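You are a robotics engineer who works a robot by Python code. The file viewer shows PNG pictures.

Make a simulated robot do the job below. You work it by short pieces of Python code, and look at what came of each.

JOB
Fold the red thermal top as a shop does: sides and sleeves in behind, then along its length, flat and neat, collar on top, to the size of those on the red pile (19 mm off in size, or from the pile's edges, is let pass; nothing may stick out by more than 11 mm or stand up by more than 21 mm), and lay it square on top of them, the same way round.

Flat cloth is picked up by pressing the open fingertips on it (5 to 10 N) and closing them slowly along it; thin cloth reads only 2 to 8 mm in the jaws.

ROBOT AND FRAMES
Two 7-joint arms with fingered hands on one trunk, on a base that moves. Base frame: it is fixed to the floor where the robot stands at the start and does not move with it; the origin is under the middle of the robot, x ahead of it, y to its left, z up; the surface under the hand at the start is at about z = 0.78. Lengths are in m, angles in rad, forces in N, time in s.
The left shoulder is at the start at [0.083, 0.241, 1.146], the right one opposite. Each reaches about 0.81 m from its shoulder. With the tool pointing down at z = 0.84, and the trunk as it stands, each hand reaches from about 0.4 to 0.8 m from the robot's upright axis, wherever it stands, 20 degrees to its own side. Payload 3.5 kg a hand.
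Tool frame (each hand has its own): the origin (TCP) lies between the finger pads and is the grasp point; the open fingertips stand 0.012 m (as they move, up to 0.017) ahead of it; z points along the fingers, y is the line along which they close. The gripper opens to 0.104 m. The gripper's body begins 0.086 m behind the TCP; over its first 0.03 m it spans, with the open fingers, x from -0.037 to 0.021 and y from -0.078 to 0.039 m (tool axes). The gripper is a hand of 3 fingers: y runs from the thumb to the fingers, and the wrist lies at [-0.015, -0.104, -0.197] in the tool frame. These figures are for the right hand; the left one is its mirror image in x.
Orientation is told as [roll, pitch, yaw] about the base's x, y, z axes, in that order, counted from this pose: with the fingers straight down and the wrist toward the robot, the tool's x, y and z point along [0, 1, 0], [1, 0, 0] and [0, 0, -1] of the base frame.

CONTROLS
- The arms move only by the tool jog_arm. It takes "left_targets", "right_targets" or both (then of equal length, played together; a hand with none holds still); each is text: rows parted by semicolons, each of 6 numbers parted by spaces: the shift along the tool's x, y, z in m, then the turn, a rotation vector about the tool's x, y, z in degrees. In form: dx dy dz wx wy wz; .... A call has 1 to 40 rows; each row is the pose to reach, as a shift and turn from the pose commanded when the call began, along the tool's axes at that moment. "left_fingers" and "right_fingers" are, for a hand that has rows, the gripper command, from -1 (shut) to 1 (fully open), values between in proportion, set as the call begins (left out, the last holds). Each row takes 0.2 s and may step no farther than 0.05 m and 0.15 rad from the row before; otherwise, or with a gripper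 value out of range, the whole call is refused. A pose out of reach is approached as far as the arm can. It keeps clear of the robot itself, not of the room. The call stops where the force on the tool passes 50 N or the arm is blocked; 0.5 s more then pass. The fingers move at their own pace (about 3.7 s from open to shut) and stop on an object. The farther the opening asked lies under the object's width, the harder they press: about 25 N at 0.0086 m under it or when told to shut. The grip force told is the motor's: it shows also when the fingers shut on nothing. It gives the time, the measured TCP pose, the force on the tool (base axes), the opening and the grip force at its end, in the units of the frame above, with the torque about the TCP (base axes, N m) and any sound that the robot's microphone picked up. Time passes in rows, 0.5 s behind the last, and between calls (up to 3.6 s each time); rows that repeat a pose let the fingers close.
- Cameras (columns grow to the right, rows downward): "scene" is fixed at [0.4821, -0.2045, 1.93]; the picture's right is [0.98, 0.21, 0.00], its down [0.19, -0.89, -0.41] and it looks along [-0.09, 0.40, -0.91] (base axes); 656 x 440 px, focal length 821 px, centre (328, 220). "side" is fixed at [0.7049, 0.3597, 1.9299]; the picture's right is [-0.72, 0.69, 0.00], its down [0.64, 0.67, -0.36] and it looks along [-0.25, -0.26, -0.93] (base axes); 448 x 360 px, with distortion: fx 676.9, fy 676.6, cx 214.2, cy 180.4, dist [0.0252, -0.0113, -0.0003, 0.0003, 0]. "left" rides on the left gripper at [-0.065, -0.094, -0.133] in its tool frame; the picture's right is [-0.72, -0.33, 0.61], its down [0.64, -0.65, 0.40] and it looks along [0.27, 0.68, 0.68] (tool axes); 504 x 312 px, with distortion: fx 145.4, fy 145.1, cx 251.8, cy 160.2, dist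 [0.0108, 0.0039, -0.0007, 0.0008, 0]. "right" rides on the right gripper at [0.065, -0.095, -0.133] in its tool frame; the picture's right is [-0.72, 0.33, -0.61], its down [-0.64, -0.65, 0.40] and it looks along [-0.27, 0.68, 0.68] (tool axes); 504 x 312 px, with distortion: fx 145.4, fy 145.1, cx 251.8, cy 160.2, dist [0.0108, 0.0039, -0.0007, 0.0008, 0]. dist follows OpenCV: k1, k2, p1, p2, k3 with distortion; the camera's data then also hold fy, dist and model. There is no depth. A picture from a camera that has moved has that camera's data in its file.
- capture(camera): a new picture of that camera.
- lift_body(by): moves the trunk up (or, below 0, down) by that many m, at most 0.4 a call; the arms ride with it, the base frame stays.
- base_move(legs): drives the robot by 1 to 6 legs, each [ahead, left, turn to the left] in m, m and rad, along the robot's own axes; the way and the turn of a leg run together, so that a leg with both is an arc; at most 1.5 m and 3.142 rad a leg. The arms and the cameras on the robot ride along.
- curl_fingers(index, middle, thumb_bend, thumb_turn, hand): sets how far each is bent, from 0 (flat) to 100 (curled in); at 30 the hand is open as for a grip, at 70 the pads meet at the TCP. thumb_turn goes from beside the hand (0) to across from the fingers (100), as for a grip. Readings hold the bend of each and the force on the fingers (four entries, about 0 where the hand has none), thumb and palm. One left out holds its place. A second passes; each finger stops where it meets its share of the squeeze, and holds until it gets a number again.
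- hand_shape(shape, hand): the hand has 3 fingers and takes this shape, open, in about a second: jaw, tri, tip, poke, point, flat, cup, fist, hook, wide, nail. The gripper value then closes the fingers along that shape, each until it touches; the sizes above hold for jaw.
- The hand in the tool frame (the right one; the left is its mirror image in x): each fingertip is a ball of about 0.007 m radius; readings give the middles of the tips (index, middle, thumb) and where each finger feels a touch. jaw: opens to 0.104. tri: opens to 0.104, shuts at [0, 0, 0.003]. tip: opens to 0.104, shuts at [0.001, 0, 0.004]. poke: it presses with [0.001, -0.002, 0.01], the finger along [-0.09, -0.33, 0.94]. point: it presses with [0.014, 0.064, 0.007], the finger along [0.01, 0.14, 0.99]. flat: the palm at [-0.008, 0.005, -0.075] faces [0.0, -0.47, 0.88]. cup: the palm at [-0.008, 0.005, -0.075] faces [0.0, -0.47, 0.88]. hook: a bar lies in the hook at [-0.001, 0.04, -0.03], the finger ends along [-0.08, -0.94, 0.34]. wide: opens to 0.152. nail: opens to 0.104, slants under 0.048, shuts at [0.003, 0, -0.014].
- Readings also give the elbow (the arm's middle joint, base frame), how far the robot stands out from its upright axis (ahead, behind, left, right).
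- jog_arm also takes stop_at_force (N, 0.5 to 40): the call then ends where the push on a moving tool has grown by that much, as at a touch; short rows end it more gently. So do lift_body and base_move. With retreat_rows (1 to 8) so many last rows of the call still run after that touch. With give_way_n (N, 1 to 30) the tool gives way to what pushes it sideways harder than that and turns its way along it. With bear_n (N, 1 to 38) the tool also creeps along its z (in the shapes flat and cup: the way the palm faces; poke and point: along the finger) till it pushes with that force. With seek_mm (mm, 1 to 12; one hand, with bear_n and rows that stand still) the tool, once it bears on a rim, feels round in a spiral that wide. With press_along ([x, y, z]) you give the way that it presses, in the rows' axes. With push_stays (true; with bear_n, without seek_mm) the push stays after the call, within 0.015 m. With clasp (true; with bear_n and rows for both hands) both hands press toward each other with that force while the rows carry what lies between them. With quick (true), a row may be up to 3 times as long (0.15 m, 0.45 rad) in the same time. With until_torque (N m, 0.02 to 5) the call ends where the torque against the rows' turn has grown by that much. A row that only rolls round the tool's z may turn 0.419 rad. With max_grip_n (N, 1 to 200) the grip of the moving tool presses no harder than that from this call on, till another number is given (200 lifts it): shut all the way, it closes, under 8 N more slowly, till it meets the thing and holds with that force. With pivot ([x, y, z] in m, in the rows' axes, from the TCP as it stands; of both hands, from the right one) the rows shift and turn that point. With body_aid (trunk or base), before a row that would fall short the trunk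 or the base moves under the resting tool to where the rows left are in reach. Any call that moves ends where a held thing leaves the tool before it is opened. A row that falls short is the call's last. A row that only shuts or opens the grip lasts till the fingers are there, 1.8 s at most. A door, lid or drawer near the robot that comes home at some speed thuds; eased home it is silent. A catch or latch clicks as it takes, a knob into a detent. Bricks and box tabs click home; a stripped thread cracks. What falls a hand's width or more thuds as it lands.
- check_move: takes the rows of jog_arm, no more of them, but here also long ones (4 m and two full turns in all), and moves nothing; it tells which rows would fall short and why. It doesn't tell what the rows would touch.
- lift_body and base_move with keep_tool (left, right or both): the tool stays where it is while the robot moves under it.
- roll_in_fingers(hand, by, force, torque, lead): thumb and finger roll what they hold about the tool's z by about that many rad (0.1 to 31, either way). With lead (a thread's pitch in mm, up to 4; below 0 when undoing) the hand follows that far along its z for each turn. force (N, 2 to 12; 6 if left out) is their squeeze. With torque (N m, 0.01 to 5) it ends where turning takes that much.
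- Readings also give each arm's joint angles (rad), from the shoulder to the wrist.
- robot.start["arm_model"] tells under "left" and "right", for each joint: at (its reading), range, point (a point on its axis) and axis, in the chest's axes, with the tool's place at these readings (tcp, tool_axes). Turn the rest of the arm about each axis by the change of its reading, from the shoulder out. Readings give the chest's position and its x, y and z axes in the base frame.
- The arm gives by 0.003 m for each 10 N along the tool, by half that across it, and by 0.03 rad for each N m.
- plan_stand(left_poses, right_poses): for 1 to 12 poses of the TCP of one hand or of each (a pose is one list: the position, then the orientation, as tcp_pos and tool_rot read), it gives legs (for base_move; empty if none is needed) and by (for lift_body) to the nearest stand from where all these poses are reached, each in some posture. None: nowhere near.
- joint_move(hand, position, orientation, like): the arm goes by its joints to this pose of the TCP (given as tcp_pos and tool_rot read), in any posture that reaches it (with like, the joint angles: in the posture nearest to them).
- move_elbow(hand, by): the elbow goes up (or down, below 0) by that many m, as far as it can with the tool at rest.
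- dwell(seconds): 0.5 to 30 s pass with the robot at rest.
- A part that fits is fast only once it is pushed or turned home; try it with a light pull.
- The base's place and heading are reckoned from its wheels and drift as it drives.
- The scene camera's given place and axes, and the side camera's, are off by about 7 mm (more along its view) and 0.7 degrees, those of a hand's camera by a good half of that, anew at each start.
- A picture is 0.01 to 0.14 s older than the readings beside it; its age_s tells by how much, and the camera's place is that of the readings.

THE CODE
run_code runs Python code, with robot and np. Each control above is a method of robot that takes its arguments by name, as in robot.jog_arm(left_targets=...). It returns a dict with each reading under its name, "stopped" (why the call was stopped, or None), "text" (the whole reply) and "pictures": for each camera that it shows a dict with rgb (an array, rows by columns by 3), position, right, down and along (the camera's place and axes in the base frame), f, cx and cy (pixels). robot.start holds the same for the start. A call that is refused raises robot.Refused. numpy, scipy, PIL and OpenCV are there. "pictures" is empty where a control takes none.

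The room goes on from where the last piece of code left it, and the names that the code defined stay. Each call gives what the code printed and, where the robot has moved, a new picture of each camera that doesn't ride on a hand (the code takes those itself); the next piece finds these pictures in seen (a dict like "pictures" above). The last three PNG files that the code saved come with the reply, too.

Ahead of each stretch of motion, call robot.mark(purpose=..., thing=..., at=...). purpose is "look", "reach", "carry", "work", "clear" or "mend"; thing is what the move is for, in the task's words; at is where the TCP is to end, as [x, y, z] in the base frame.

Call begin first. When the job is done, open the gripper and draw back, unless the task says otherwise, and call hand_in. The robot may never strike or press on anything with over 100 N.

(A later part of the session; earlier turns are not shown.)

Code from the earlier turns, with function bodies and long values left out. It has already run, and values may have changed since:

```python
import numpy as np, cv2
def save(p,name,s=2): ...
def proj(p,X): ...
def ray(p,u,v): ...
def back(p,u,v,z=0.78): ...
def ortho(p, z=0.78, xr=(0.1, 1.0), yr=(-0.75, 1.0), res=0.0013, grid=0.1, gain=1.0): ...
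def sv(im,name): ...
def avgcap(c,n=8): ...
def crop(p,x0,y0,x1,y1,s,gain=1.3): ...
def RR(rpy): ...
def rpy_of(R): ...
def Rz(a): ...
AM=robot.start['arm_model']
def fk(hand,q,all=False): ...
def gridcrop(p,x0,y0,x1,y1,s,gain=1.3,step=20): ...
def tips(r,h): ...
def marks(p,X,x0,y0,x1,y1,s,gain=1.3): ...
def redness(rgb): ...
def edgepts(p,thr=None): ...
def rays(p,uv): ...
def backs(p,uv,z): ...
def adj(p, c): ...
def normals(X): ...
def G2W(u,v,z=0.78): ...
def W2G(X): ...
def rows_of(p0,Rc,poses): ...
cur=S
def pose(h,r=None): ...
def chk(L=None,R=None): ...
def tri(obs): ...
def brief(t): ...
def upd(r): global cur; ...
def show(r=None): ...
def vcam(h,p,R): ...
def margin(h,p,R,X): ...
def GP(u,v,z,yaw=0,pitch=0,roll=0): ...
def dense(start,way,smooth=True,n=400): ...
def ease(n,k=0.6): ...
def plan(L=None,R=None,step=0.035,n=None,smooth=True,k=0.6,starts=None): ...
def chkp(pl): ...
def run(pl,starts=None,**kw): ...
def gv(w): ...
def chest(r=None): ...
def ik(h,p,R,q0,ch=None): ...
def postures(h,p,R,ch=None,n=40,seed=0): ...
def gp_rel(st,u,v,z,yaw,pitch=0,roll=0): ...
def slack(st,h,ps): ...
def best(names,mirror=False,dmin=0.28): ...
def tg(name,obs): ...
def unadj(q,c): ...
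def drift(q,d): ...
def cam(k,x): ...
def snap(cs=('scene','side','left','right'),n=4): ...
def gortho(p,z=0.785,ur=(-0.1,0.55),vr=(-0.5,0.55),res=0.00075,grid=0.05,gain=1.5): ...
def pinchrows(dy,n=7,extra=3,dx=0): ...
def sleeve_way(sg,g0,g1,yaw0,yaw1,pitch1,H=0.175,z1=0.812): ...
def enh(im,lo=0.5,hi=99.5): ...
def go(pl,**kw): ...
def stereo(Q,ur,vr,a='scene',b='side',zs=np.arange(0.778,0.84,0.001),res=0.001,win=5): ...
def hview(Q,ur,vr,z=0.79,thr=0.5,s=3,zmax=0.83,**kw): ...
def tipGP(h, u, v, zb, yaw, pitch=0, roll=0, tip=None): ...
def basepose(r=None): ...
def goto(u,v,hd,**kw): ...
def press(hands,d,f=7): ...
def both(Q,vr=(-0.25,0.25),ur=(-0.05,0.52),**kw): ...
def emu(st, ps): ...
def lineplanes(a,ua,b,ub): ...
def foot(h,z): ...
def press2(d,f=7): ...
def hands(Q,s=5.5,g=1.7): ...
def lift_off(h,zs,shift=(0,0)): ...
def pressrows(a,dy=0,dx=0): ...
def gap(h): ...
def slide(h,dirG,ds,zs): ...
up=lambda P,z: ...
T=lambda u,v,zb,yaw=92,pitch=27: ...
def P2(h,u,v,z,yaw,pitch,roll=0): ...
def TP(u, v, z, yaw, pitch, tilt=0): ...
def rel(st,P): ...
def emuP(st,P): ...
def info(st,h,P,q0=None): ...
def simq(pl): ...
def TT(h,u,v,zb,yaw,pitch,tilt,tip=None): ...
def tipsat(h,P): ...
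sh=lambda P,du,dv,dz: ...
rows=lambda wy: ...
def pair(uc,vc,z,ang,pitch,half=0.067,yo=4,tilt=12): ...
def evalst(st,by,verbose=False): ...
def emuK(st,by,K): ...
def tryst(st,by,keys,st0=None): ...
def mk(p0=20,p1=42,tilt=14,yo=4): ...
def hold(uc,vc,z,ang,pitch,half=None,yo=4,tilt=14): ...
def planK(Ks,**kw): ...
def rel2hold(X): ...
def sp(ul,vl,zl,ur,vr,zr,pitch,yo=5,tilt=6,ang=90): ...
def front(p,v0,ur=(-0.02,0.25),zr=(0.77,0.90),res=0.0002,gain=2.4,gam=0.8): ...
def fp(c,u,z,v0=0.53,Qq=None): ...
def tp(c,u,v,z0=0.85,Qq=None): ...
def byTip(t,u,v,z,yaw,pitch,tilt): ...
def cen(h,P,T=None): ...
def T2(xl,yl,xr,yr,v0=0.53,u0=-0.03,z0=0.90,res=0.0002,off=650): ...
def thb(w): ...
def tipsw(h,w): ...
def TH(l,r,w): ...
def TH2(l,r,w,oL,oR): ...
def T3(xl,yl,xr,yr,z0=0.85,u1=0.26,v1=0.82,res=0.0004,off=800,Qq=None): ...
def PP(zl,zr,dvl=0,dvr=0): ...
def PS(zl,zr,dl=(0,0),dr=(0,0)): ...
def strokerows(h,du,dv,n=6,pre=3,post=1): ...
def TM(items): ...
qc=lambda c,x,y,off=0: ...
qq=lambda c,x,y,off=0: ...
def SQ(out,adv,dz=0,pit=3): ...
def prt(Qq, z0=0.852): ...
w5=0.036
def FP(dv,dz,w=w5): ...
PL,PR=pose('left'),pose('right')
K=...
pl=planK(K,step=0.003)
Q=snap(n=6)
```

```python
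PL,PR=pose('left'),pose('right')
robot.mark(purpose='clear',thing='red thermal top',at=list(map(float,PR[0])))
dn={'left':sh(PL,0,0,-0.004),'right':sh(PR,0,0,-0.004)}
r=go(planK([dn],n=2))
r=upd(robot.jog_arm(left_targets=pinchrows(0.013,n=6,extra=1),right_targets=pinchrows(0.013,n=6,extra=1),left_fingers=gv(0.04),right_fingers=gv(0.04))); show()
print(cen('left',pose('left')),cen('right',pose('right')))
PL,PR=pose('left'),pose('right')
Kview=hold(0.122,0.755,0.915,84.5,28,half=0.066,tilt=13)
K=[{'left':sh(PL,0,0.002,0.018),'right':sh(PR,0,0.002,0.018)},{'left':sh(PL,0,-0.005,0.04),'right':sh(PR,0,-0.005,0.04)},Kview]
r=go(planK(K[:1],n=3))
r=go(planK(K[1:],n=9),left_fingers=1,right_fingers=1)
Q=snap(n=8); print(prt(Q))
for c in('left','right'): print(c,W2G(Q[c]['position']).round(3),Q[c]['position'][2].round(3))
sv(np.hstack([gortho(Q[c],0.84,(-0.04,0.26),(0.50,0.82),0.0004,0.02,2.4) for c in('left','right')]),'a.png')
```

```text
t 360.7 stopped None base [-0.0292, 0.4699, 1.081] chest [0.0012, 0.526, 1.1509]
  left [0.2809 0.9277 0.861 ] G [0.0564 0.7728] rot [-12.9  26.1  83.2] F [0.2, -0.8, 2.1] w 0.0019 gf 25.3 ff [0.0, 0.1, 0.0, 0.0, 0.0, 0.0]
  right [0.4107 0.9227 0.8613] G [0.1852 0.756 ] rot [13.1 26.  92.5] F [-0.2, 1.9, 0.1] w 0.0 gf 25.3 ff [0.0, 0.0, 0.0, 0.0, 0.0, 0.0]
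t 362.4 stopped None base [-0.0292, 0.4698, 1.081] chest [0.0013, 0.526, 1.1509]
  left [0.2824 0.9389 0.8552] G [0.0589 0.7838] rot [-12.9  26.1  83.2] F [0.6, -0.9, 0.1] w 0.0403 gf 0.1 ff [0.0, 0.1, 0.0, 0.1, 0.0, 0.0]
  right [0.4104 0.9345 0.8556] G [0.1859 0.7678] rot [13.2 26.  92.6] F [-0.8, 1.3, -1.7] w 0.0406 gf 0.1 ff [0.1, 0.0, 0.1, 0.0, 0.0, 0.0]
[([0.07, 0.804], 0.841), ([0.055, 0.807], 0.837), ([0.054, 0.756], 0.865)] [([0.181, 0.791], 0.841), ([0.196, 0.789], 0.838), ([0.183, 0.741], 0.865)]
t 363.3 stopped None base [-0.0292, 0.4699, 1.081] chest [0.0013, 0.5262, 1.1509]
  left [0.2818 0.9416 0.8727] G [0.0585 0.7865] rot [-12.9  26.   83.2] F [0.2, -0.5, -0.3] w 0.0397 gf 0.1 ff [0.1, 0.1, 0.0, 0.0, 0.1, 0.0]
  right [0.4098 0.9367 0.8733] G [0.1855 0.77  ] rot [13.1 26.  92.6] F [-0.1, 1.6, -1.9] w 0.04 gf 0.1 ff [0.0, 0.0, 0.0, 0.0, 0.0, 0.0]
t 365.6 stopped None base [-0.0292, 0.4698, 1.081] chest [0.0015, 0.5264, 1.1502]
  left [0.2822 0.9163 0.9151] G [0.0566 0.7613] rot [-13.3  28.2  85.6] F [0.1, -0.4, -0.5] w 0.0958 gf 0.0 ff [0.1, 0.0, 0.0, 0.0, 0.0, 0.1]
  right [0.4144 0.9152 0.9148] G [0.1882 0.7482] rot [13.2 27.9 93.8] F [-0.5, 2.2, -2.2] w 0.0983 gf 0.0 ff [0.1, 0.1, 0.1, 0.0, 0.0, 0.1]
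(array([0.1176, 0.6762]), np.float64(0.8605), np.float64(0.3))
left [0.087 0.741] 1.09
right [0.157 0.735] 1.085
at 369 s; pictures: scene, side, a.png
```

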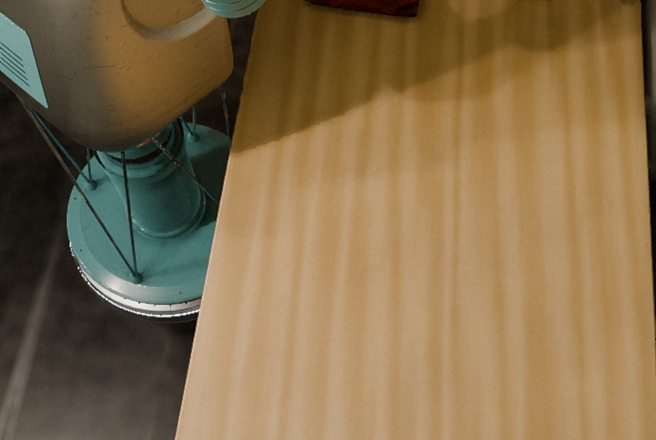

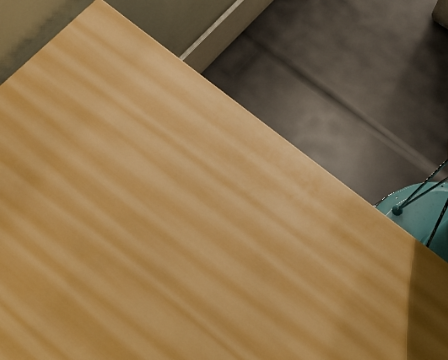

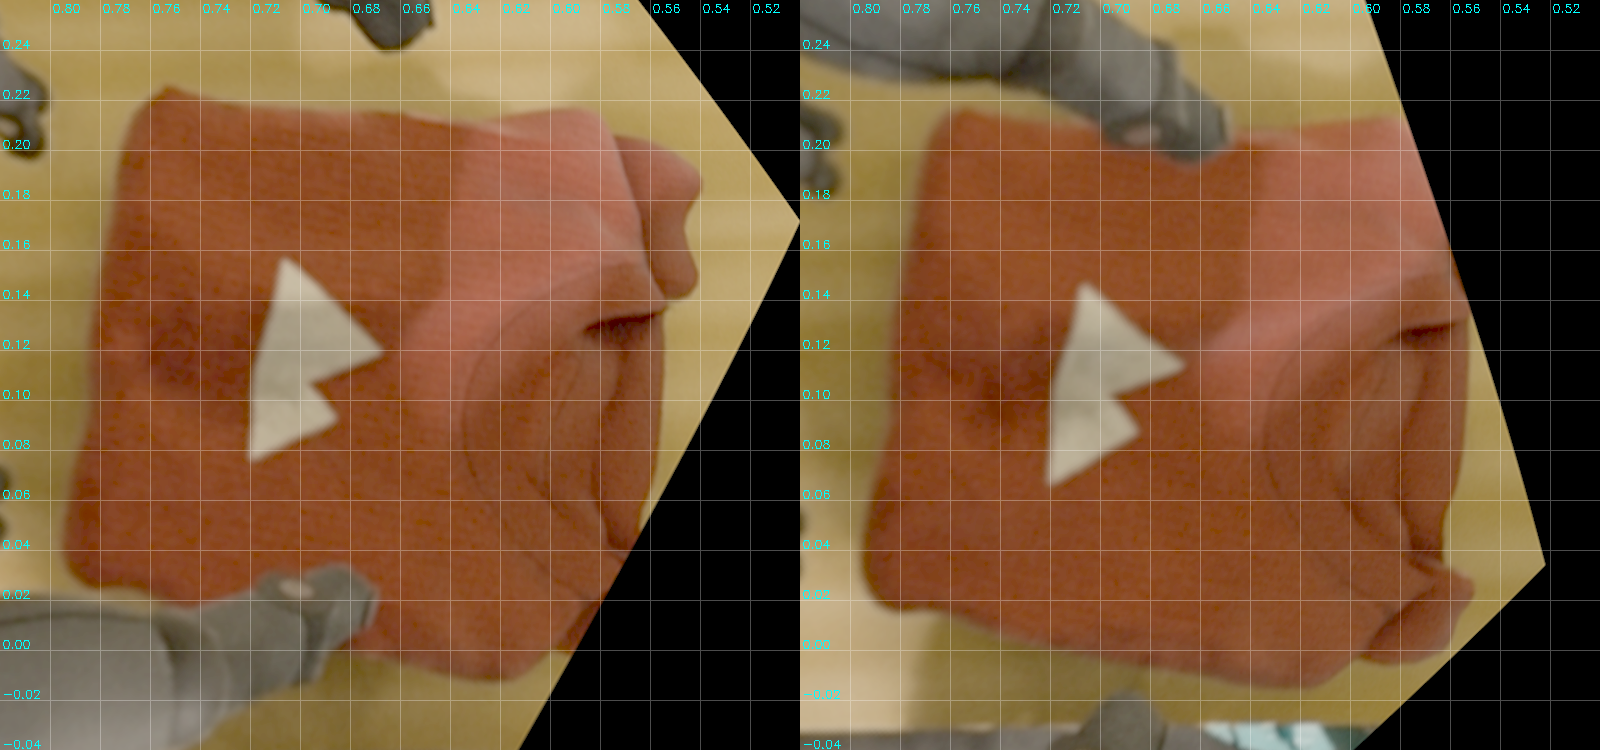

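```python
r=upd(robot.dwell(seconds=0.5))
TL,TR=np.array(cur['left_fingertips']),np.array(cur['right_fingertips']); print(TL,TR)
mL,mR=TL[:2].mean(0),TR[:2].mean(0)
def BP(l,r_,z,yl=79,yr=87,pit=29): return {'left':byTip(mL,l[0],l[1],z,yl,pit,-13),'right':byTip(mR,r_[0],r_[1],z,yr,pit,13)}
cl=np.array([0.060,0.7897]); cr=np.array([0.186,0.7770])
dl=np.array([-0.013,-0.042]); dr=np.array([-0.0125,-0.032])
K=[BP(cl+[0.002,0.022],cr+[0.002,0.018],0.86),BP(cl+[0.002,0.016],cr+[0.002,0.014],0.827),BP(cl+[0,0.004],cr+[0,0.004],0.823),BP(cl+dl,cr+dr,0.823,82,89)]
for i in (3,4):
    pl=planK(K[:i],step=0.01); print(len(pl['left']),chkp(pl))
simq(pl)
for k in K: print(cen('left',k['left']),cen('right',k['right']))
for h,c in (('left',[-0.065,-0.094,-0.133]),('right',[0.065,-0.095,-0.133])):
    P=K[-1][h]; x=P[0]+P[1]@np.array(c); print(h,'cam',W2G(x).round(3),x[2].round(3))
```

```text
[[-0.0062  0.0578  0.0029]
 [ 0.0109  0.0585  0.0037]
 [ 0.0001 -0.0589  0.002 ]] [[ 0.0053  0.0561  0.0044]
 [-0.0113  0.0586  0.0038]
 [ 0.0001 -0.0588  0.0014]]
7 every row is in reach
12 every row is in reach
left maxerr 0.0 end [ 1.33  0.05 -1.3   1.48  0.94 -1.61  1.87] q6 range -1.61 -1.52
right maxerr 0.0014 end [ 2.09  0.37 -2.57  1.25 -0.59  0.82  3.  ] q6 range 0.82 1.1
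[([0.07, 0.811], 0.862), ([0.054, 0.812], 0.858), ([0.044, 0.712], 0.918)] [([0.18, 0.795], 0.862), ([0.196, 0.795], 0.858), ([0.18, 0.695], 0.919)]
[([0.07, 0.805], 0.829), ([0.054, 0.806], 0.825), ([0.044, 0.706], 0.885)] [([0.18, 0.791], 0.829), ([0.196, 0.791], 0.825), ([0.18, 0.691], 0.886)]
[([0.068, 0.793], 0.825), ([0.052, 0.794], 0.821), ([0.042, 0.694], 0.881)] [([0.178, 0.781], 0.825), ([0.194, 0.781], 0.821), ([0.178, 0.681], 0.882)]
[([0.055, 0.747], 0.825), ([0.039, 0.748], 0.821), ([0.035, 0.647], 0.881)] [([0.165, 0.745], 0.825), ([0.182, 0.745], 0.821), ([0.169, 0.645], 0.882)]
left cam [0.073 0.682] 1.026
right cam [0.137 0.685] 1.027
at 372 s; pictures: scene, side
```

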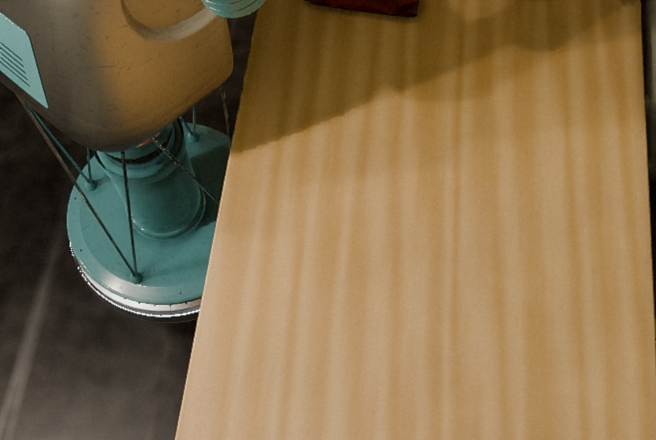

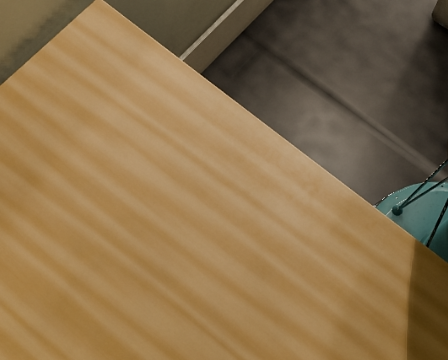

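```python
print('print before',prt(Q))
K=K[:3]+[BP(cl+dl*0.55,cr+dr*0.55,0.823,79,86.5)]
robot.mark(purpose='mend',thing='upper top of the red pile',at=list(map(float,BP(cl+dl,cr+dr,0.823,79,86)['right'][0])))
r=go(planK(K[:3],step=0.009))
Q0=snap(n=6); print('at contact',prt(Q0))
r=go(planK(K[3:],step=0.004))
print(cen('left',pose('left')),cen('right',pose('right')))
Q=snap(n=6); print(prt(Q))
sv(np.hstack([gortho(Q0[c],0.85,(-0.04,0.26),(0.50,0.82),0.0004,0.02,2.4) for c in('left','right')]),'a.png')
sv(np.hstack([gortho(Q[c],0.85,(-0.04,0.26),(0.50,0.82),0.0004,0.02,2.4) for c in('left','right')]),'b.png')
```

```text
print before (array([0.1176, 0.6762]), np.float64(0.8605), np.float64(0.3))
t 373.8 stopped None base [-0.0292, 0.4698, 1.081] chest [0.0013, 0.5261, 1.1511]
  left [0.2792 0.9    0.8548] G [0.0521 0.7453] rot [-12.9  28.6  84.3] F [0.4, -0.2, -0.2] w 0.0958 gf 0.1 ff [0.0, 0.0, 0.1, 0.0, 0.0, 0.1]
  right [0.4093 0.8995 0.855 ] G [0.1817 0.733 ] rot [13.  28.9 92. ] F [-0.6, 1.4, -1.3] w 0.0983 gf 0.1 ff [0.1, 0.1, 0.1, 0.0, 0.0, 0.0]
at contact (array([0.1176, 0.6751]), np.float64(0.8596), np.float64(0.2))
t 378.5 stopped None base [-0.0292, 0.4699, 1.081] chest [0.0015, 0.5265, 1.1503]
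  left [0.2742 0.8726 0.8548] G [0.0447 0.7185] rot [-13.1  29.   84.2] F [0.4, 0.7, 0.5] w 0.0949 gf 0.1 ff [0.4, 0.6, 0.0, 0.0, 0.1, 0.0]
  right [0.405  0.8789 0.8549] G [0.1755 0.7129] rot [13.  28.8 92.1] F [-0.3, 2.4, -2.7] w 0.0964 gf 0.1 ff [0.0, 0.8, 0.0, 0.1, 0.1, 0.0]
[([0.062, 0.768], 0.826), ([0.044, 0.769], 0.82), ([0.035, 0.667], 0.883)] [([0.172, 0.763], 0.824), ([0.187, 0.761], 0.821), ([0.172, 0.661], 0.882)]
(array([0.1152, 0.6566]), np.float64(0.8601), np.float64(0.7))
at 381 s; pictures: scene, side, a.png, b.png
```

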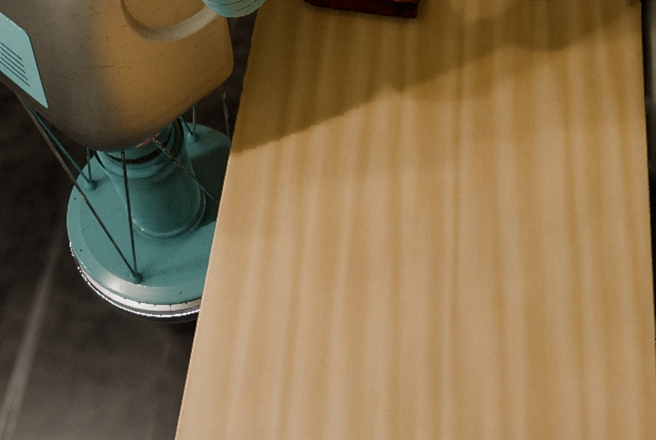

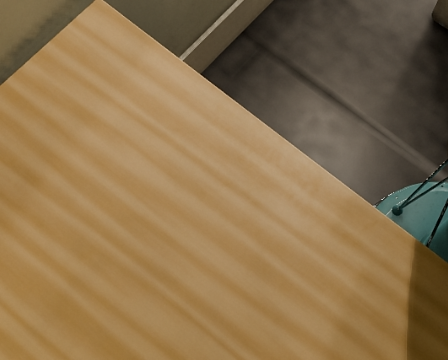

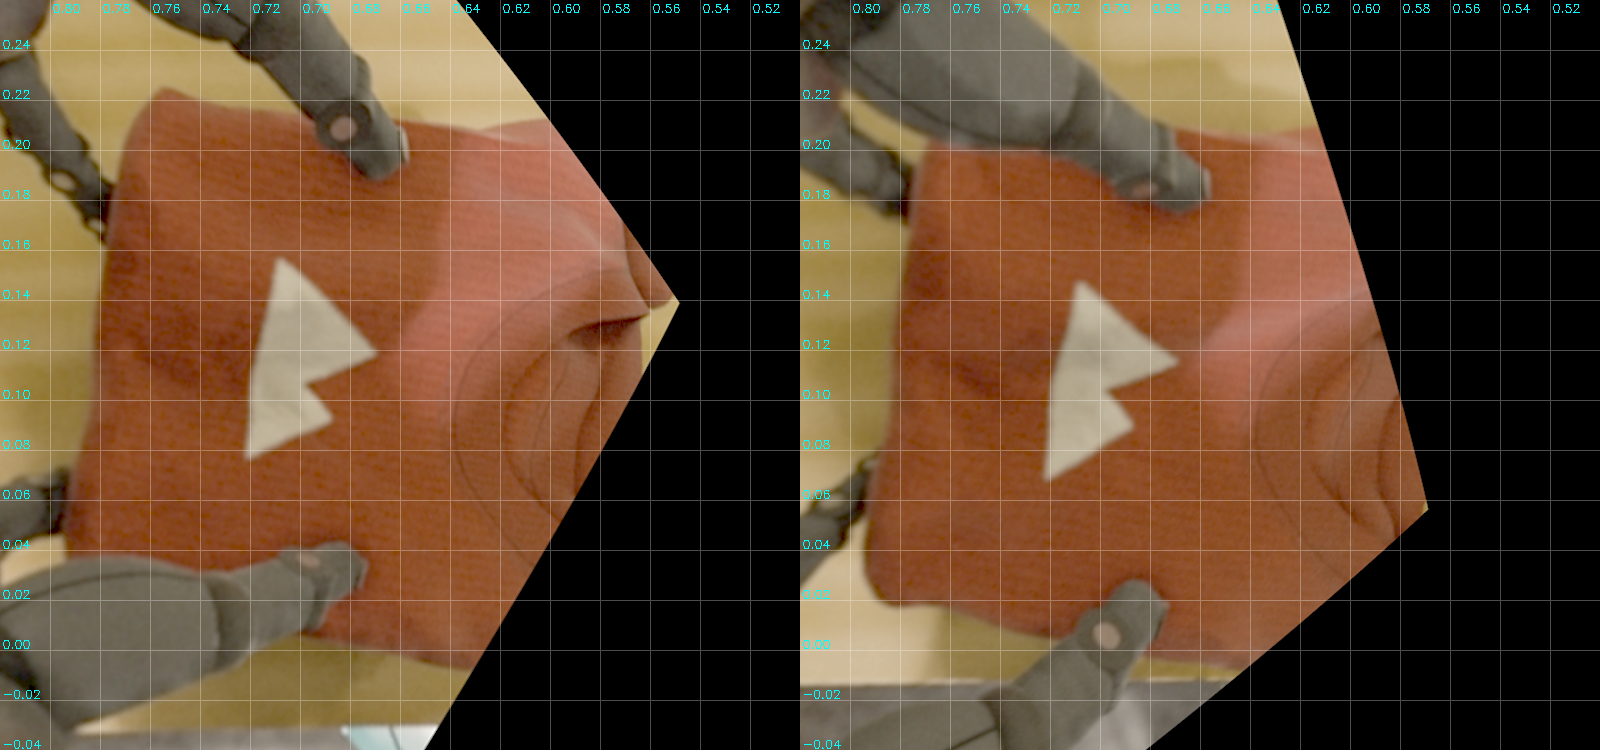

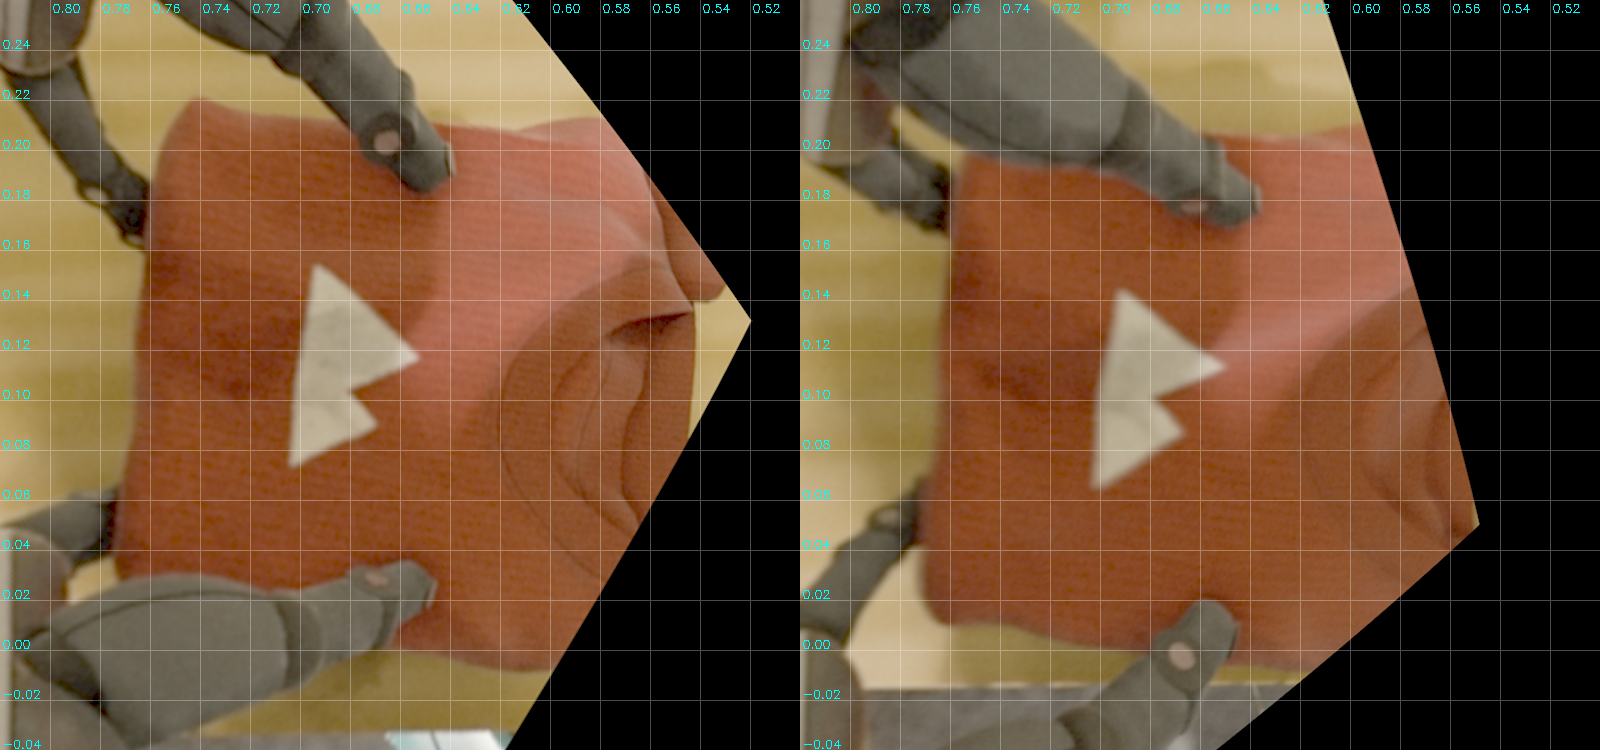

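```python
e2=np.array([0,-0.0018])
r=go(planK([BP(cl+dl+e2,cr+dr+e2,0.823,79,86)],step=0.004))
print(cen('left',pose('left')),cen('right',pose('right')))
Q=snap(n=6); print(prt(Q))
sv(np.hstack([gortho(Q[c],0.84,(-0.04,0.26),(0.48,0.80),0.0004,0.02,2.4) for c in('left','right')]),'a.png')
sv(gridcrop(Q['scene'],290,0,440,40,10,3.0),'b.png')
```

```text
NOT RUN: right hand would fall short: row 2, 3, 4, 5, 6 (row 2: joint 3, 7 at its end (1 is at the shoulder); short by 0.005 m and 0.017 rad; another posture of the arm reaches the last pose
[([0.062, 0.768], 0.826), ([0.044, 0.769], 0.82), ([0.035, 0.667], 0.883)] [([0.172, 0.763], 0.824), ([0.187, 0.761], 0.821), ([0.172, 0.661], 0.882)]
(array([0.115 , 0.6529]), np.float64(0.8587), np.float64(0.4))
at 385 s; pictures: scene, side, a.png, b.png
```

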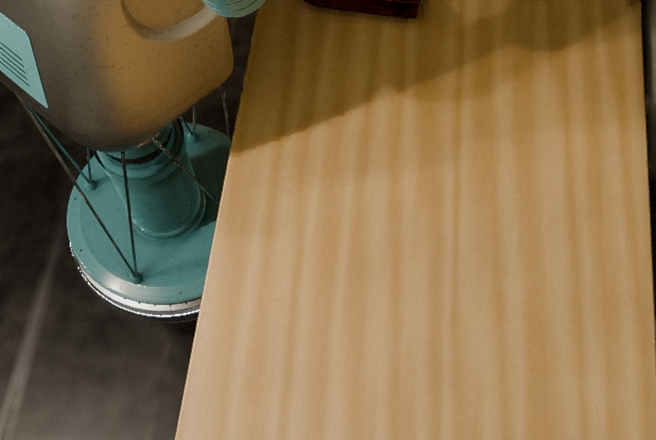

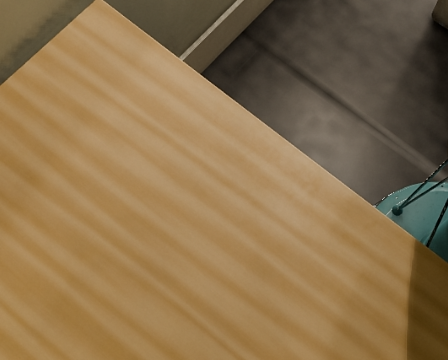

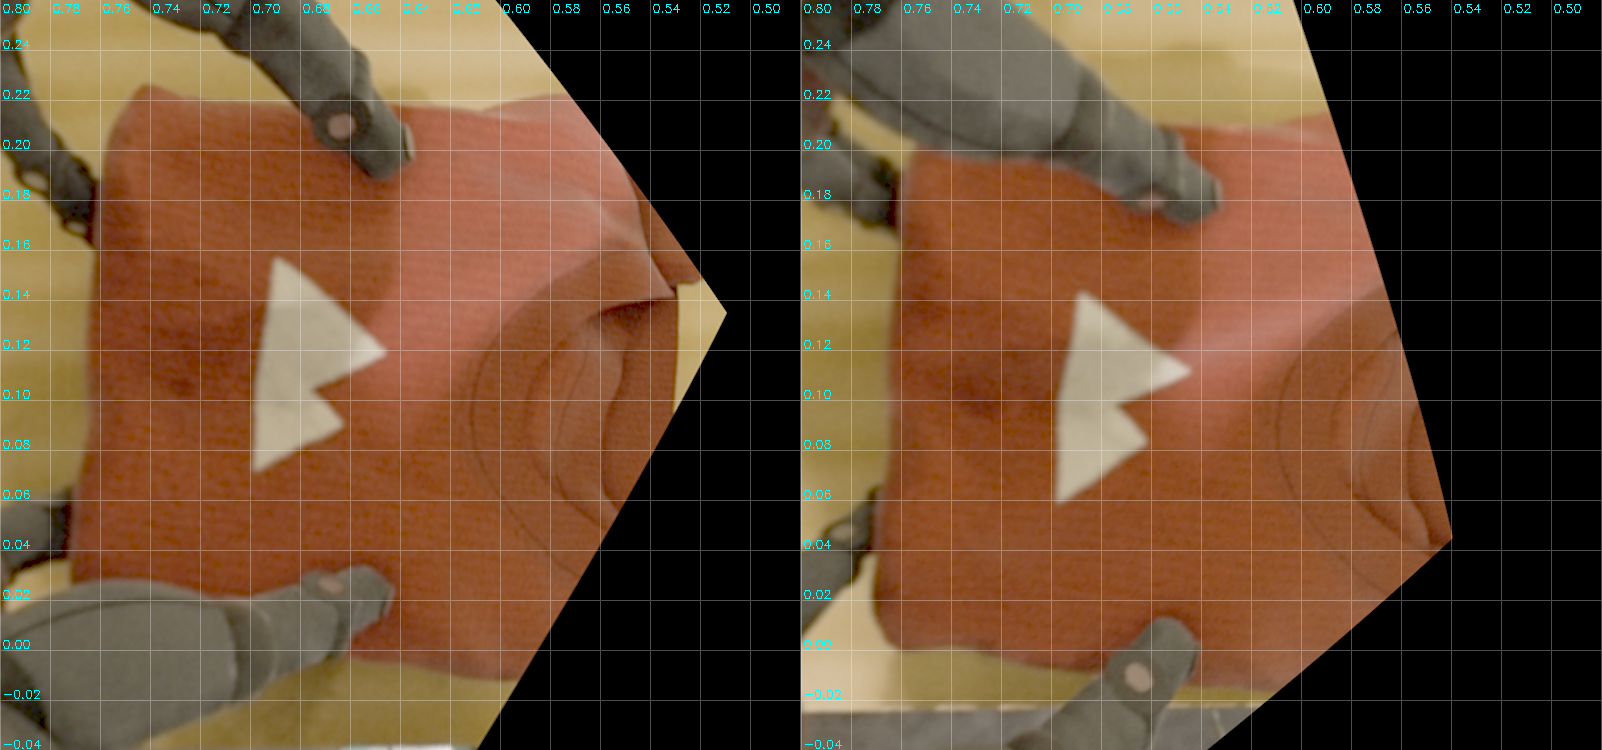

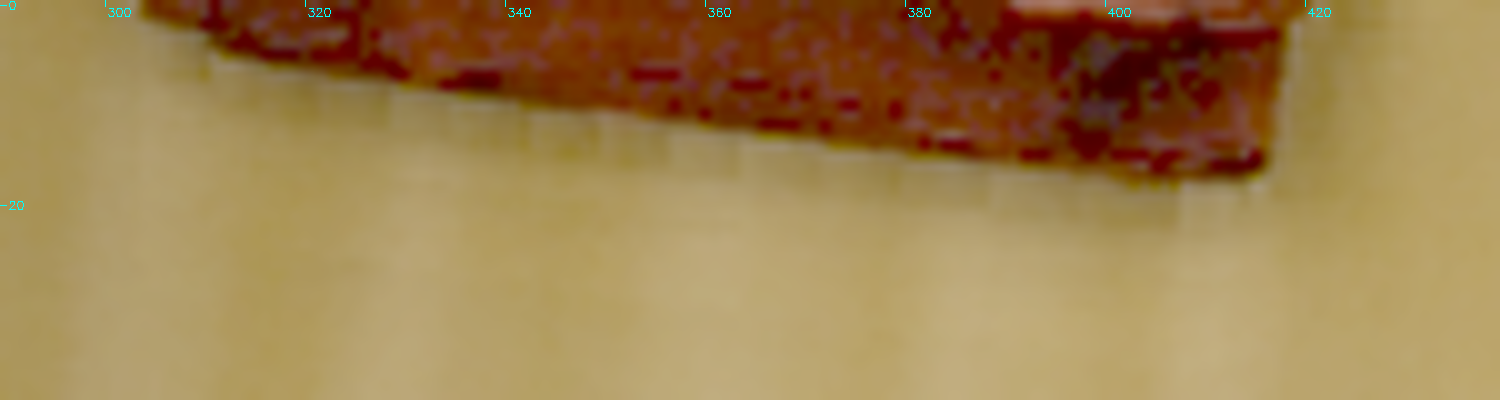

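```python
r=upd(robot.dwell(seconds=0.5)); show()
print(cen('left',pose('left')),cen('right',pose('right')),cur['right_joint angles'])
TL,TR=np.array(cur['left_fingertips']),np.array(cur['right_fingertips']); mL,mR=TL[:2].mean(0),TR[:2].mean(0)
for yr,yl,pit in ((83,77,29),(81,75,28),(80,74,27)):
    Kf=BP([0.047,0.7478],[0.1735,0.7452],0.823,yl,yr,pit)
    print(yr,chkp(planK([Kf],step=0.004)),cen('left',Kf['left']),cen('right',Kf['right']))
```

```text
t 387.9 stopped None base [-0.0292, 0.4699, 1.081] chest [0.0015, 0.5264, 1.1503]
  left [0.2743 0.8722 0.8548] G [0.0447 0.7181] rot [-13.1  29.1  84.2] F [0.4, 0.0, 0.0] w 0.0964 gf 0.1 ff [0.1, 0.1, 0.0, 0.0, 0.0, 0.1]
  right [0.4049 0.8787 0.855 ] G [0.1754 0.7127] rot [13.1 28.9 92.1] F [-0.6, 1.6, -2.4] w 0.1004 gf 0.0 ff [0.0, 0.1, 0.0, 0.0, 0.0, 0.0]
left_mean force [0.55, -0.03, 0.04]
right_mean force [-0.38, 1.49, -2.46]
[([0.06, 0.765], 0.826), ([0.044, 0.768], 0.821), ([0.035, 0.667], 0.883)] [([0.172, 0.763], 0.824), ([0.189, 0.761], 0.821), ([0.172, 0.661], 0.882)] [2.058, 0.33, -2.562, 1.164, -0.562, 0.846, 3.012]
83 right hand would fall short: row 1, 2, 3, 4, 5 (row 1: joint 3, 7 at its end (1 is at the shoulder); short by 0.003 m and 0.017 rad; another posture of the arm reaches the last pose [([0.055, 0.746], 0.825), ([0.039, 0.75], 0.821), ([0.026, 0.649], 0.883)] [([0.165, 0.747], 0.825), ([0.182, 0.744], 0.821), ([0.159, 0.645], 0.883)]
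81 right hand would fall short: row 2, 3, 4, 5, 6, 7, 8 (row 2: joint 3, 7 at its end (1 is at the shoulder); short by 0.004 m and 0.017 rad; another posture of the arm reaches the last pose [([0.055, 0.745], 0.825), ([0.039, 0.75], 0.821), ([0.022, 0.649], 0.881)] [([0.165, 0.747], 0.825), ([0.182, 0.744], 0.821), ([0.155, 0.644], 0.881)]
80 right hand would fall short: row 2, 3, 4, 5, 6, 7, 8, 9, 10 (row 2: joint 3, 7 at its end (1 is at the shoulder); short by 0.004 m and 0.017 rad; another posture of the arm reaches the last pose [([0.055, 0.745], 0.825), ([0.039, 0.75], 0.821), ([0.02, 0.648], 0.879)] [([0.165, 0.747], 0.825), ([0.182, 0.743], 0.821), ([0.153, 0.644], 0.879)]
at 388 s; pictures: scene, side
```

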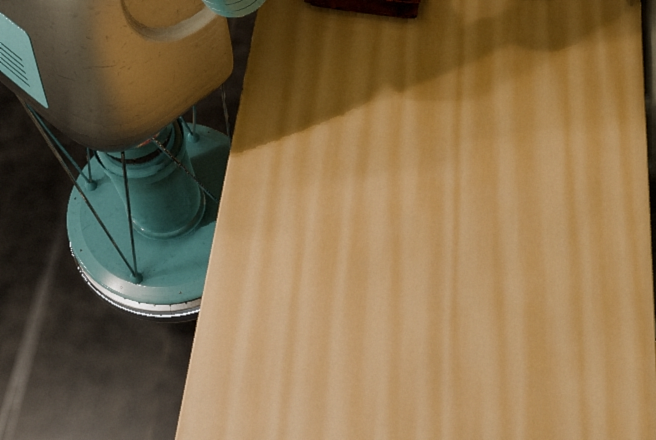

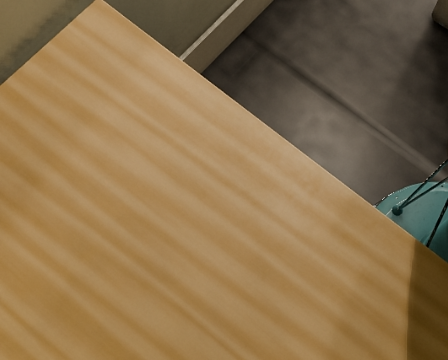

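```python
print(AM['right']['range'])
q0=np.array(cur['right_joint angles'])
res=[]
for yr in (78,83,87,92):
  for pit in (24,27,29):
    for til in (6,13,20):
        P=byTip(mR,0.1735,0.7452,0.823,yr,pit,til)
        q,e,_=ik('right',*P,q0)
        res.append((yr,pit,til,round(e,4),q[2].round(2),q[6].round(2)))
for x in res: print(x)
```

```text
[[-1.15192, 2.96706], [-0.40143, 2.56563], [-2.56563, 2.56563], [0.03491, 2.51327], [-2.86234, 2.86234], [-2.00713, 2.00713], [-3.00197, 3.00197]]
(78, 24, 6, np.float64(0.0517), np.float64(-2.57), np.float64(3.0))
(78, 24, 13, np.float64(0.0376), np.float64(-2.57), np.float64(3.0))
(78, 24, 20, np.float64(0.0234), np.float64(-2.57), np.float64(3.0))
(78, 27, 6, np.float64(0.0497), np.float64(-2.57), np.float64(3.0))
(78, 27, 13, np.float64(0.0374), np.float64(-2.57), np.float64(3.0))
(78, 27, 20, np.float64(0.025), np.float64(-2.57), np.float64(3.0))
(78, 29, 6, np.float64(0.0483), np.float64(-2.57), np.float64(3.0))
(78, 29, 13, np.float64(0.0372), np.float64(-2.57), np.float64(3.0))
(78, 29, 20, np.float64(0.0261), np.float64(-2.57), np.float64(3.0))
(83, 24, 6, np.float64(0.0358), np.float64(-2.57), np.float64(3.0))
(83, 24, 13, np.float64(0.0215), np.float64(-2.57), np.float64(3.0))
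(83, 24, 20, np.float64(0.0072), np.float64(-2.57), np.float64(3.0))
(83, 27, 6, np.float64(0.034), np.float64(-2.57), np.float64(3.0))
(83, 27, 13, np.float64(0.0212), np.float64(-2.57), np.float64(3.0))
(83, 27, 20, np.float64(0.0087), np.float64(-2.57), np.float64(3.0))
(83, 29, 6, np.float64(0.0326), np.float64(-2.57), np.float64(3.0))
(83, 29, 13, np.float64(0.021), np.float64(-2.57), np.float64(3.0))
(83, 29, 20, np.float64(0.0097), np.float64(-2.57), np.float64(3.0))
(87, 24, 6, np.float64(0.0233), np.float64(-2.57), np.float64(3.0))
(87, 24, 13, np.float64(0.0086), np.float64(-2.57), np.float64(3.0))
(87, 24, 20, np.float64(0.0), np.float64(-2.54), np.float64(2.98))
(87, 27, 6, np.float64(0.0216), np.float64(-2.57), np.float64(3.0))
(87, 27, 13, np.float64(0.0084), np.float64(-2.57), np.float64(3.0))
(87, 27, 20, np.float64(0.0), np.float64(-2.54), np.float64(2.99))
(87, 29, 6, np.float64(0.0202), np.float64(-2.57), np.float64(3.0))
(87, 29, 13, np.float64(0.0082), np.float64(-2.57), np.float64(3.0))
(87, 29, 20, np.float64(0.0), np.float64(-2.54), np.float64(3.0))
(92, 24, 6, np.float64(0.008), np.float64(-2.57), np.float64(3.0))
(92, 24, 13, np.float64(0.0), np.float64(-2.57), np.float64(2.94))
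(92, 24, 20, np.float64(0.0), np.float64(-2.5), np.float64(2.88))
(92, 27, 6, np.float64(0.0063), np.float64(-2.57), np.float64(3.0))
(92, 27, 13, np.float64(0.0), np.float64(-2.56), np.float64(2.94))
(92, 27, 20, np.float64(0.0), np.float64(-2.51), np.float64(2.9))
(92, 29, 6, np.float64(0.0051), np.float64(-2.57), np.float64(3.0))
(92, 29, 13, np.float64(0.0), np.float64(-2.56), np.float64(2.95))
(92, 29, 20, np.float64(0.0), np.float64(-2.51), np.float64(2.91))
at 388 s; pictures: none, as the robot has not moved
```

```python
Kf={'left':byTip(mL,0.047,0.7485,0.823,81,29,-13),'right':byTip(mR,0.1735,0.7455,0.8235,92,29,17)}
print(cen('left',Kf['left']),cen('right',Kf['right']))
r=go(planK([Kf],step=0.005))
if r:
    r=upd(robot.dwell(seconds=1.5))
    print(cen('left',pose('left')),cen('right',pose('right')),cur['left_finger forces'],cur['right_finger forces'])
    Q=snap(n=6); print(prt(Q))
    sv(np.hstack([gortho(Q[c],0.84,(-0.04,0.26),(0.48,0.80),0.0004,0.02,2.4) for c in('left','right')]),'a.png')
    sv(gridcrop(Q['scene'],290,0,440,40,10,3.0),'b.png')
```

```text
[([0.055, 0.747], 0.825), ([0.039, 0.75], 0.821), ([0.033, 0.649], 0.883)] [([0.165, 0.746], 0.826), ([0.182, 0.745], 0.821), ([0.175, 0.644], 0.883)]
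t 391.8 stopped None base [-0.0292, 0.4699, 1.081] chest [0.0014, 0.5265, 1.1503]
  left [0.2722 0.8538 0.8543] G [0.041 0.7  ] rot [-12.8  29.1  85.9] F [0.2, 0.0, -0.1] w 0.0973 gf 0.0 ff [0.1, 0.0, 0.0, 0.1, 0.0, 0.0]
  right [0.4038 0.8615 0.8563] G [0.1727 0.6957] rot [16.6 29.  96.8] F [-0.5, 3.6, -1.7] w 0.1011 gf 0.1 ff [0.0, 1.5, 0.0, 0.0, 0.0, 0.0]
[([0.055, 0.749], 0.825), ([0.039, 0.75], 0.82), ([0.033, 0.649], 0.883)] [([0.165, 0.745], 0.826), ([0.181, 0.744], 0.822), ([0.174, 0.644], 0.884)] [0.1, 0.1, 0.0, 0.0, 0.0, 0.0] [0.0, 0.9, 0.0, 0.0, 0.0, 0.0]
(array([0.1119, 0.6425]), np.float64(0.8592), np.float64(0.2))
at 396 s; pictures: scene, side, a.png, b.png
```

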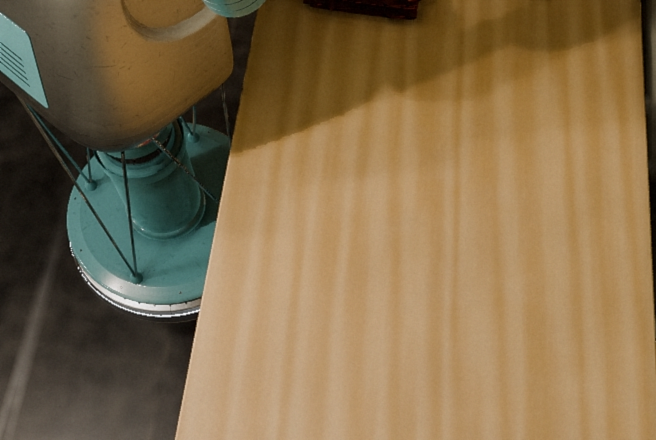

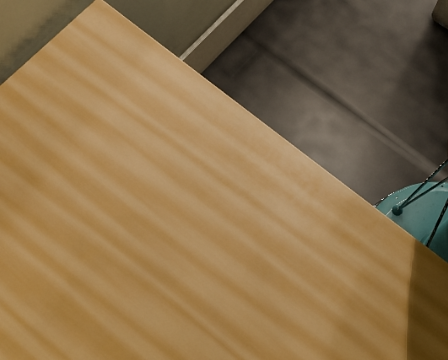

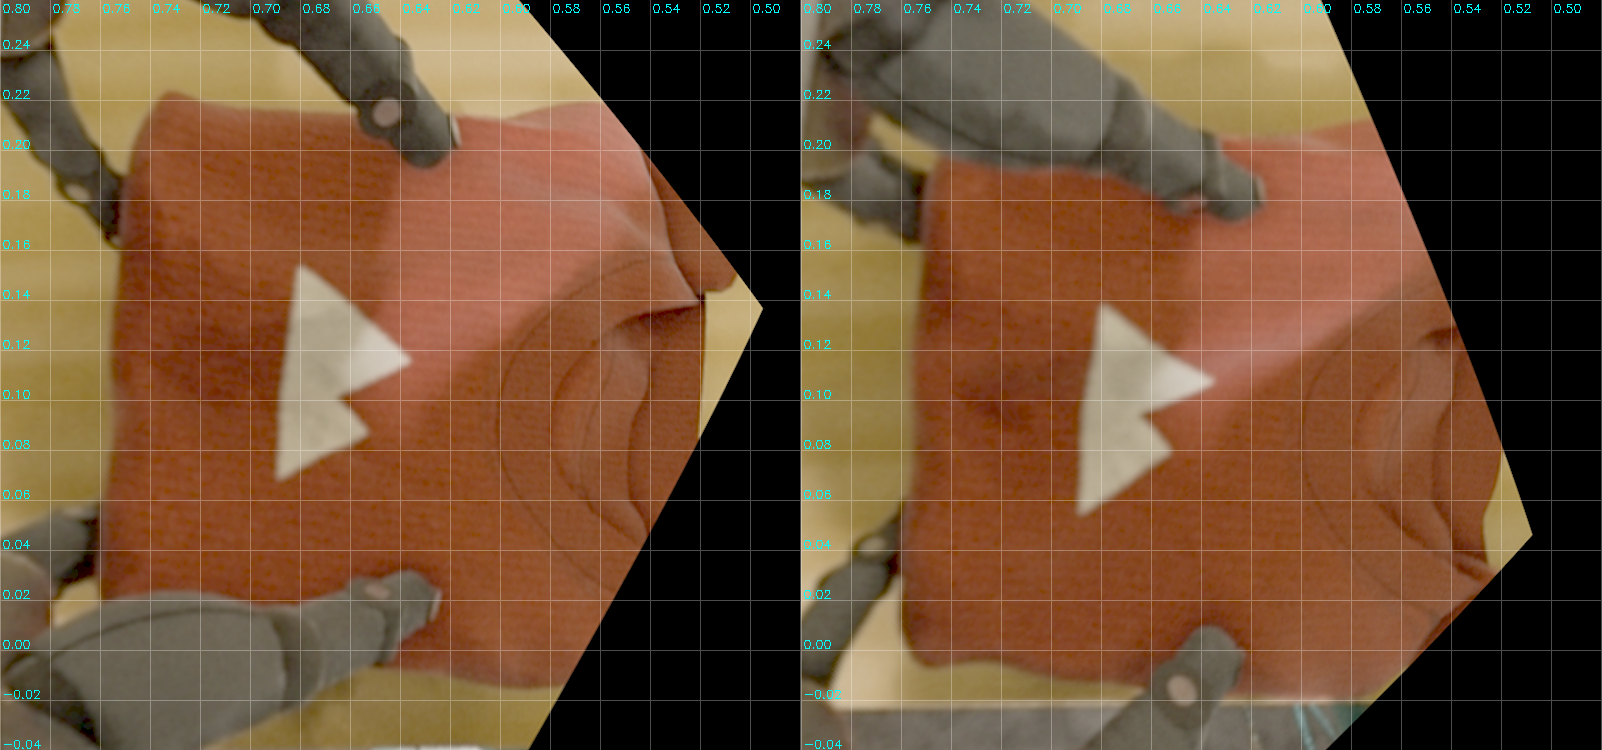

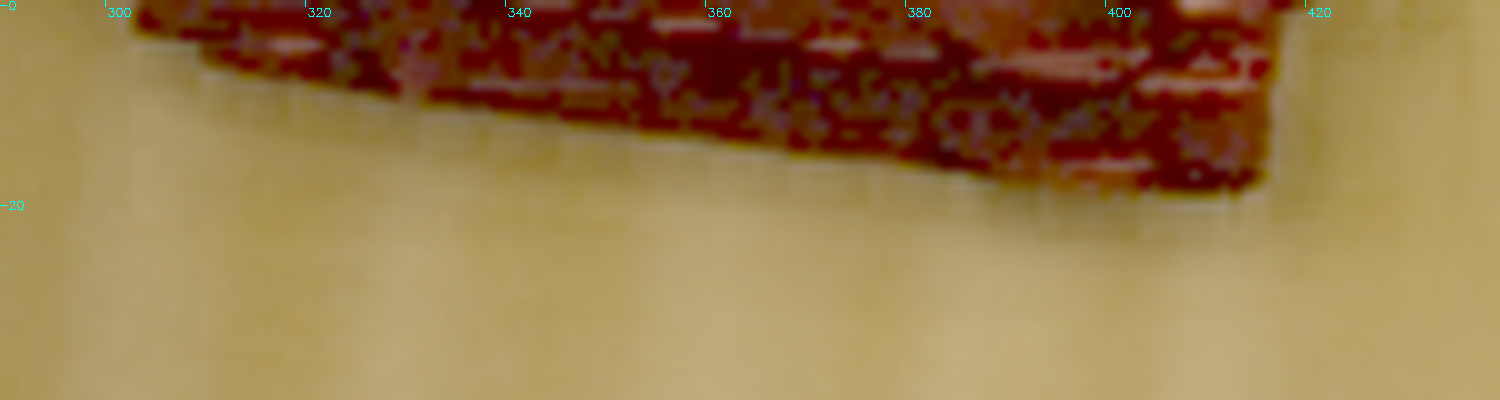

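```python
PL,PR=pose('left'),pose('right')
st2=(-0.29,0.045,57)
b=basepose(); bg=W2G(b[:2]); dv=bg[1]-st2[1]; print(bg,dv)
Kpre=sp(0.03,0.475+dv,0.94,0.2,0.475+dv,0.94,-30)
K=[{'left':sh(PL,0,0.016,0.002),'right':sh(PR,0.002,0.016,0.002)},{'left':sh(PL,0,0.03,0.035),'right':sh(PR,0.004,0.028,0.035)},{'left':sh(PL,0,0.04,0.085),'right':sh(PR,0.008,0.04,0.085)},Kpre]
pl=planK(K,step=0.022); print(len(pl['left']),chkp(pl))
for i in range(0,len(pl['left'])): print(cen('left',pl['left'][i])[1:],cen('right',pl['right'][i])[1:])
q,e,pts=ik('left',*Kpre['left'],np.array(cur['left_joint angles'])); print(W2G(pts[3]))
```

```text
[-0.29331206  0.345361  ] 0.30036099716320336
19 every row is in reach
[([0.039, 0.762], 0.821), ([0.033, 0.66], 0.884)] [([0.182, 0.756], 0.823), ([0.175, 0.655], 0.885)]
[([0.039, 0.77], 0.826), ([0.033, 0.669], 0.889)] [([0.183, 0.764], 0.828), ([0.176, 0.663], 0.89)]
[([0.039, 0.777], 0.844), ([0.033, 0.676], 0.906)] [([0.184, 0.769], 0.846), ([0.177, 0.669], 0.908)]
[([0.039, 0.782], 0.866), ([0.033, 0.681], 0.928)] [([0.186, 0.775], 0.868), ([0.178, 0.674], 0.93)]
[([0.039, 0.787], 0.894), ([0.033, 0.686], 0.956)] [([0.187, 0.78], 0.896), ([0.18, 0.68], 0.958)]
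[([0.039, 0.792], 0.906), ([0.033, 0.689], 0.967)] [([0.189, 0.786], 0.908), ([0.182, 0.684], 0.968)]
[([0.038, 0.798], 0.911), ([0.033, 0.691], 0.962)] [([0.191, 0.793], 0.912), ([0.184, 0.687], 0.963)]
[([0.037, 0.805], 0.916), ([0.033, 0.693], 0.957)] [([0.193, 0.801], 0.917), ([0.186, 0.69], 0.958)]
[([0.037, 0.811], 0.922), ([0.032, 0.696], 0.952)] [([0.195, 0.808], 0.923), ([0.188, 0.693], 0.952)]
[([0.035, 0.817], 0.928), ([0.032, 0.699], 0.946)] [([0.197, 0.814], 0.929), ([0.19, 0.697], 0.946)]
[([0.034, 0.821], 0.934), ([0.031, 0.702], 0.941)] [([0.199, 0.819], 0.934), ([0.192, 0.701], 0.941)]
[([0.033, 0.825], 0.939), ([0.031, 0.706], 0.935)] [([0.2, 0.823], 0.94), ([0.194, 0.705], 0.935)]
[([0.031, 0.827], 0.945), ([0.03, 0.709], 0.93)] [([0.202, 0.826], 0.945), ([0.196, 0.709], 0.93)]
[([0.03, 0.829], 0.95), ([0.029, 0.713], 0.925)] [([0.203, 0.829], 0.95), ([0.198, 0.713], 0.925)]
[([0.028, 0.83], 0.954), ([0.028, 0.716], 0.921)] [([0.204, 0.83], 0.954), ([0.2, 0.716], 0.921)]
[([0.027, 0.831], 0.958), ([0.028, 0.719], 0.917)] [([0.204, 0.83], 0.958), ([0.201, 0.719], 0.917)]
[([0.026, 0.83], 0.961), ([0.027, 0.721], 0.914)] [([0.205, 0.83], 0.961), ([0.202, 0.722], 0.914)]
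[([0.025, 0.83], 0.964), ([0.026, 0.723], 0.912)] [([0.205, 0.83], 0.963), ([0.203, 0.724], 0.911)]
[([0.024, 0.83], 0.966), ([0.025, 0.724], 0.91)] [([0.206, 0.83], 0.965), ([0.204, 0.725], 0.909)]
[-0.2355784   0.76085968]
at 398 s; pictures: scene, side
```

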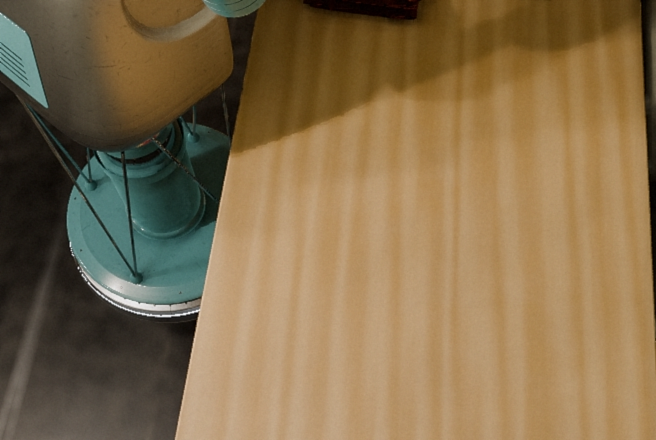

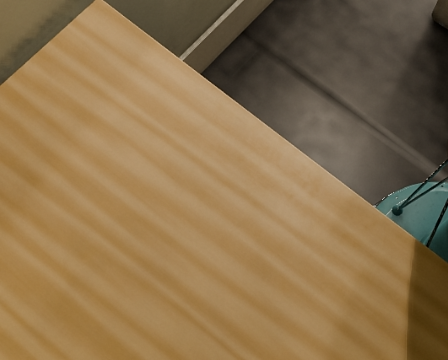

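```python
robot.mark(purpose='clear',thing='upper top of the red pile',at=list(map(float,K[2]['right'][0])))
K[2]={'left':sh(PL,0.004,0.062,0.075),'right':sh(PR,0.012,0.062,0.075)}
r=go(planK(K[:3],step=0.02))
if r and not r['stopped']:
    QF=snap(n=6)
    for c in('left','right'): print(c,W2G(QF[c]['position']).round(3),QF[c]['position'][2].round(3))
    sv(np.hstack([gortho(QF[c],0.84,(-0.04,0.26),(0.48,0.80),0.0004,0.02,2.4) for c in('left','right')]),'a.png')
```

```text
t 399.7 stopped None base [-0.0291, 0.4698, 1.081] chest [0.0013, 0.5258, 1.1515]
  left [0.2702 0.916  0.9293] G [0.0446 0.7621] rot [-12.8  29.2  85.9] F [0.3, -0.3, 0.0] w 0.0945 gf 0.2 ff [0.0, 0.0, 0.0, 0.0, 0.0, 0.0]
  right [0.41   0.9237 0.9315] G [0.1846 0.7571] rot [16.8 29.3 96.9] F [-0.7, 1.8, -2.3] w 0.1011 gf 0.0 ff [0.0, 0.1, 0.0, 0.1, 0.0, 0.1]
left [0.077 0.744] 1.105
right [0.162 0.747] 1.103
at 402 s; pictures: scene, side, a.png
```

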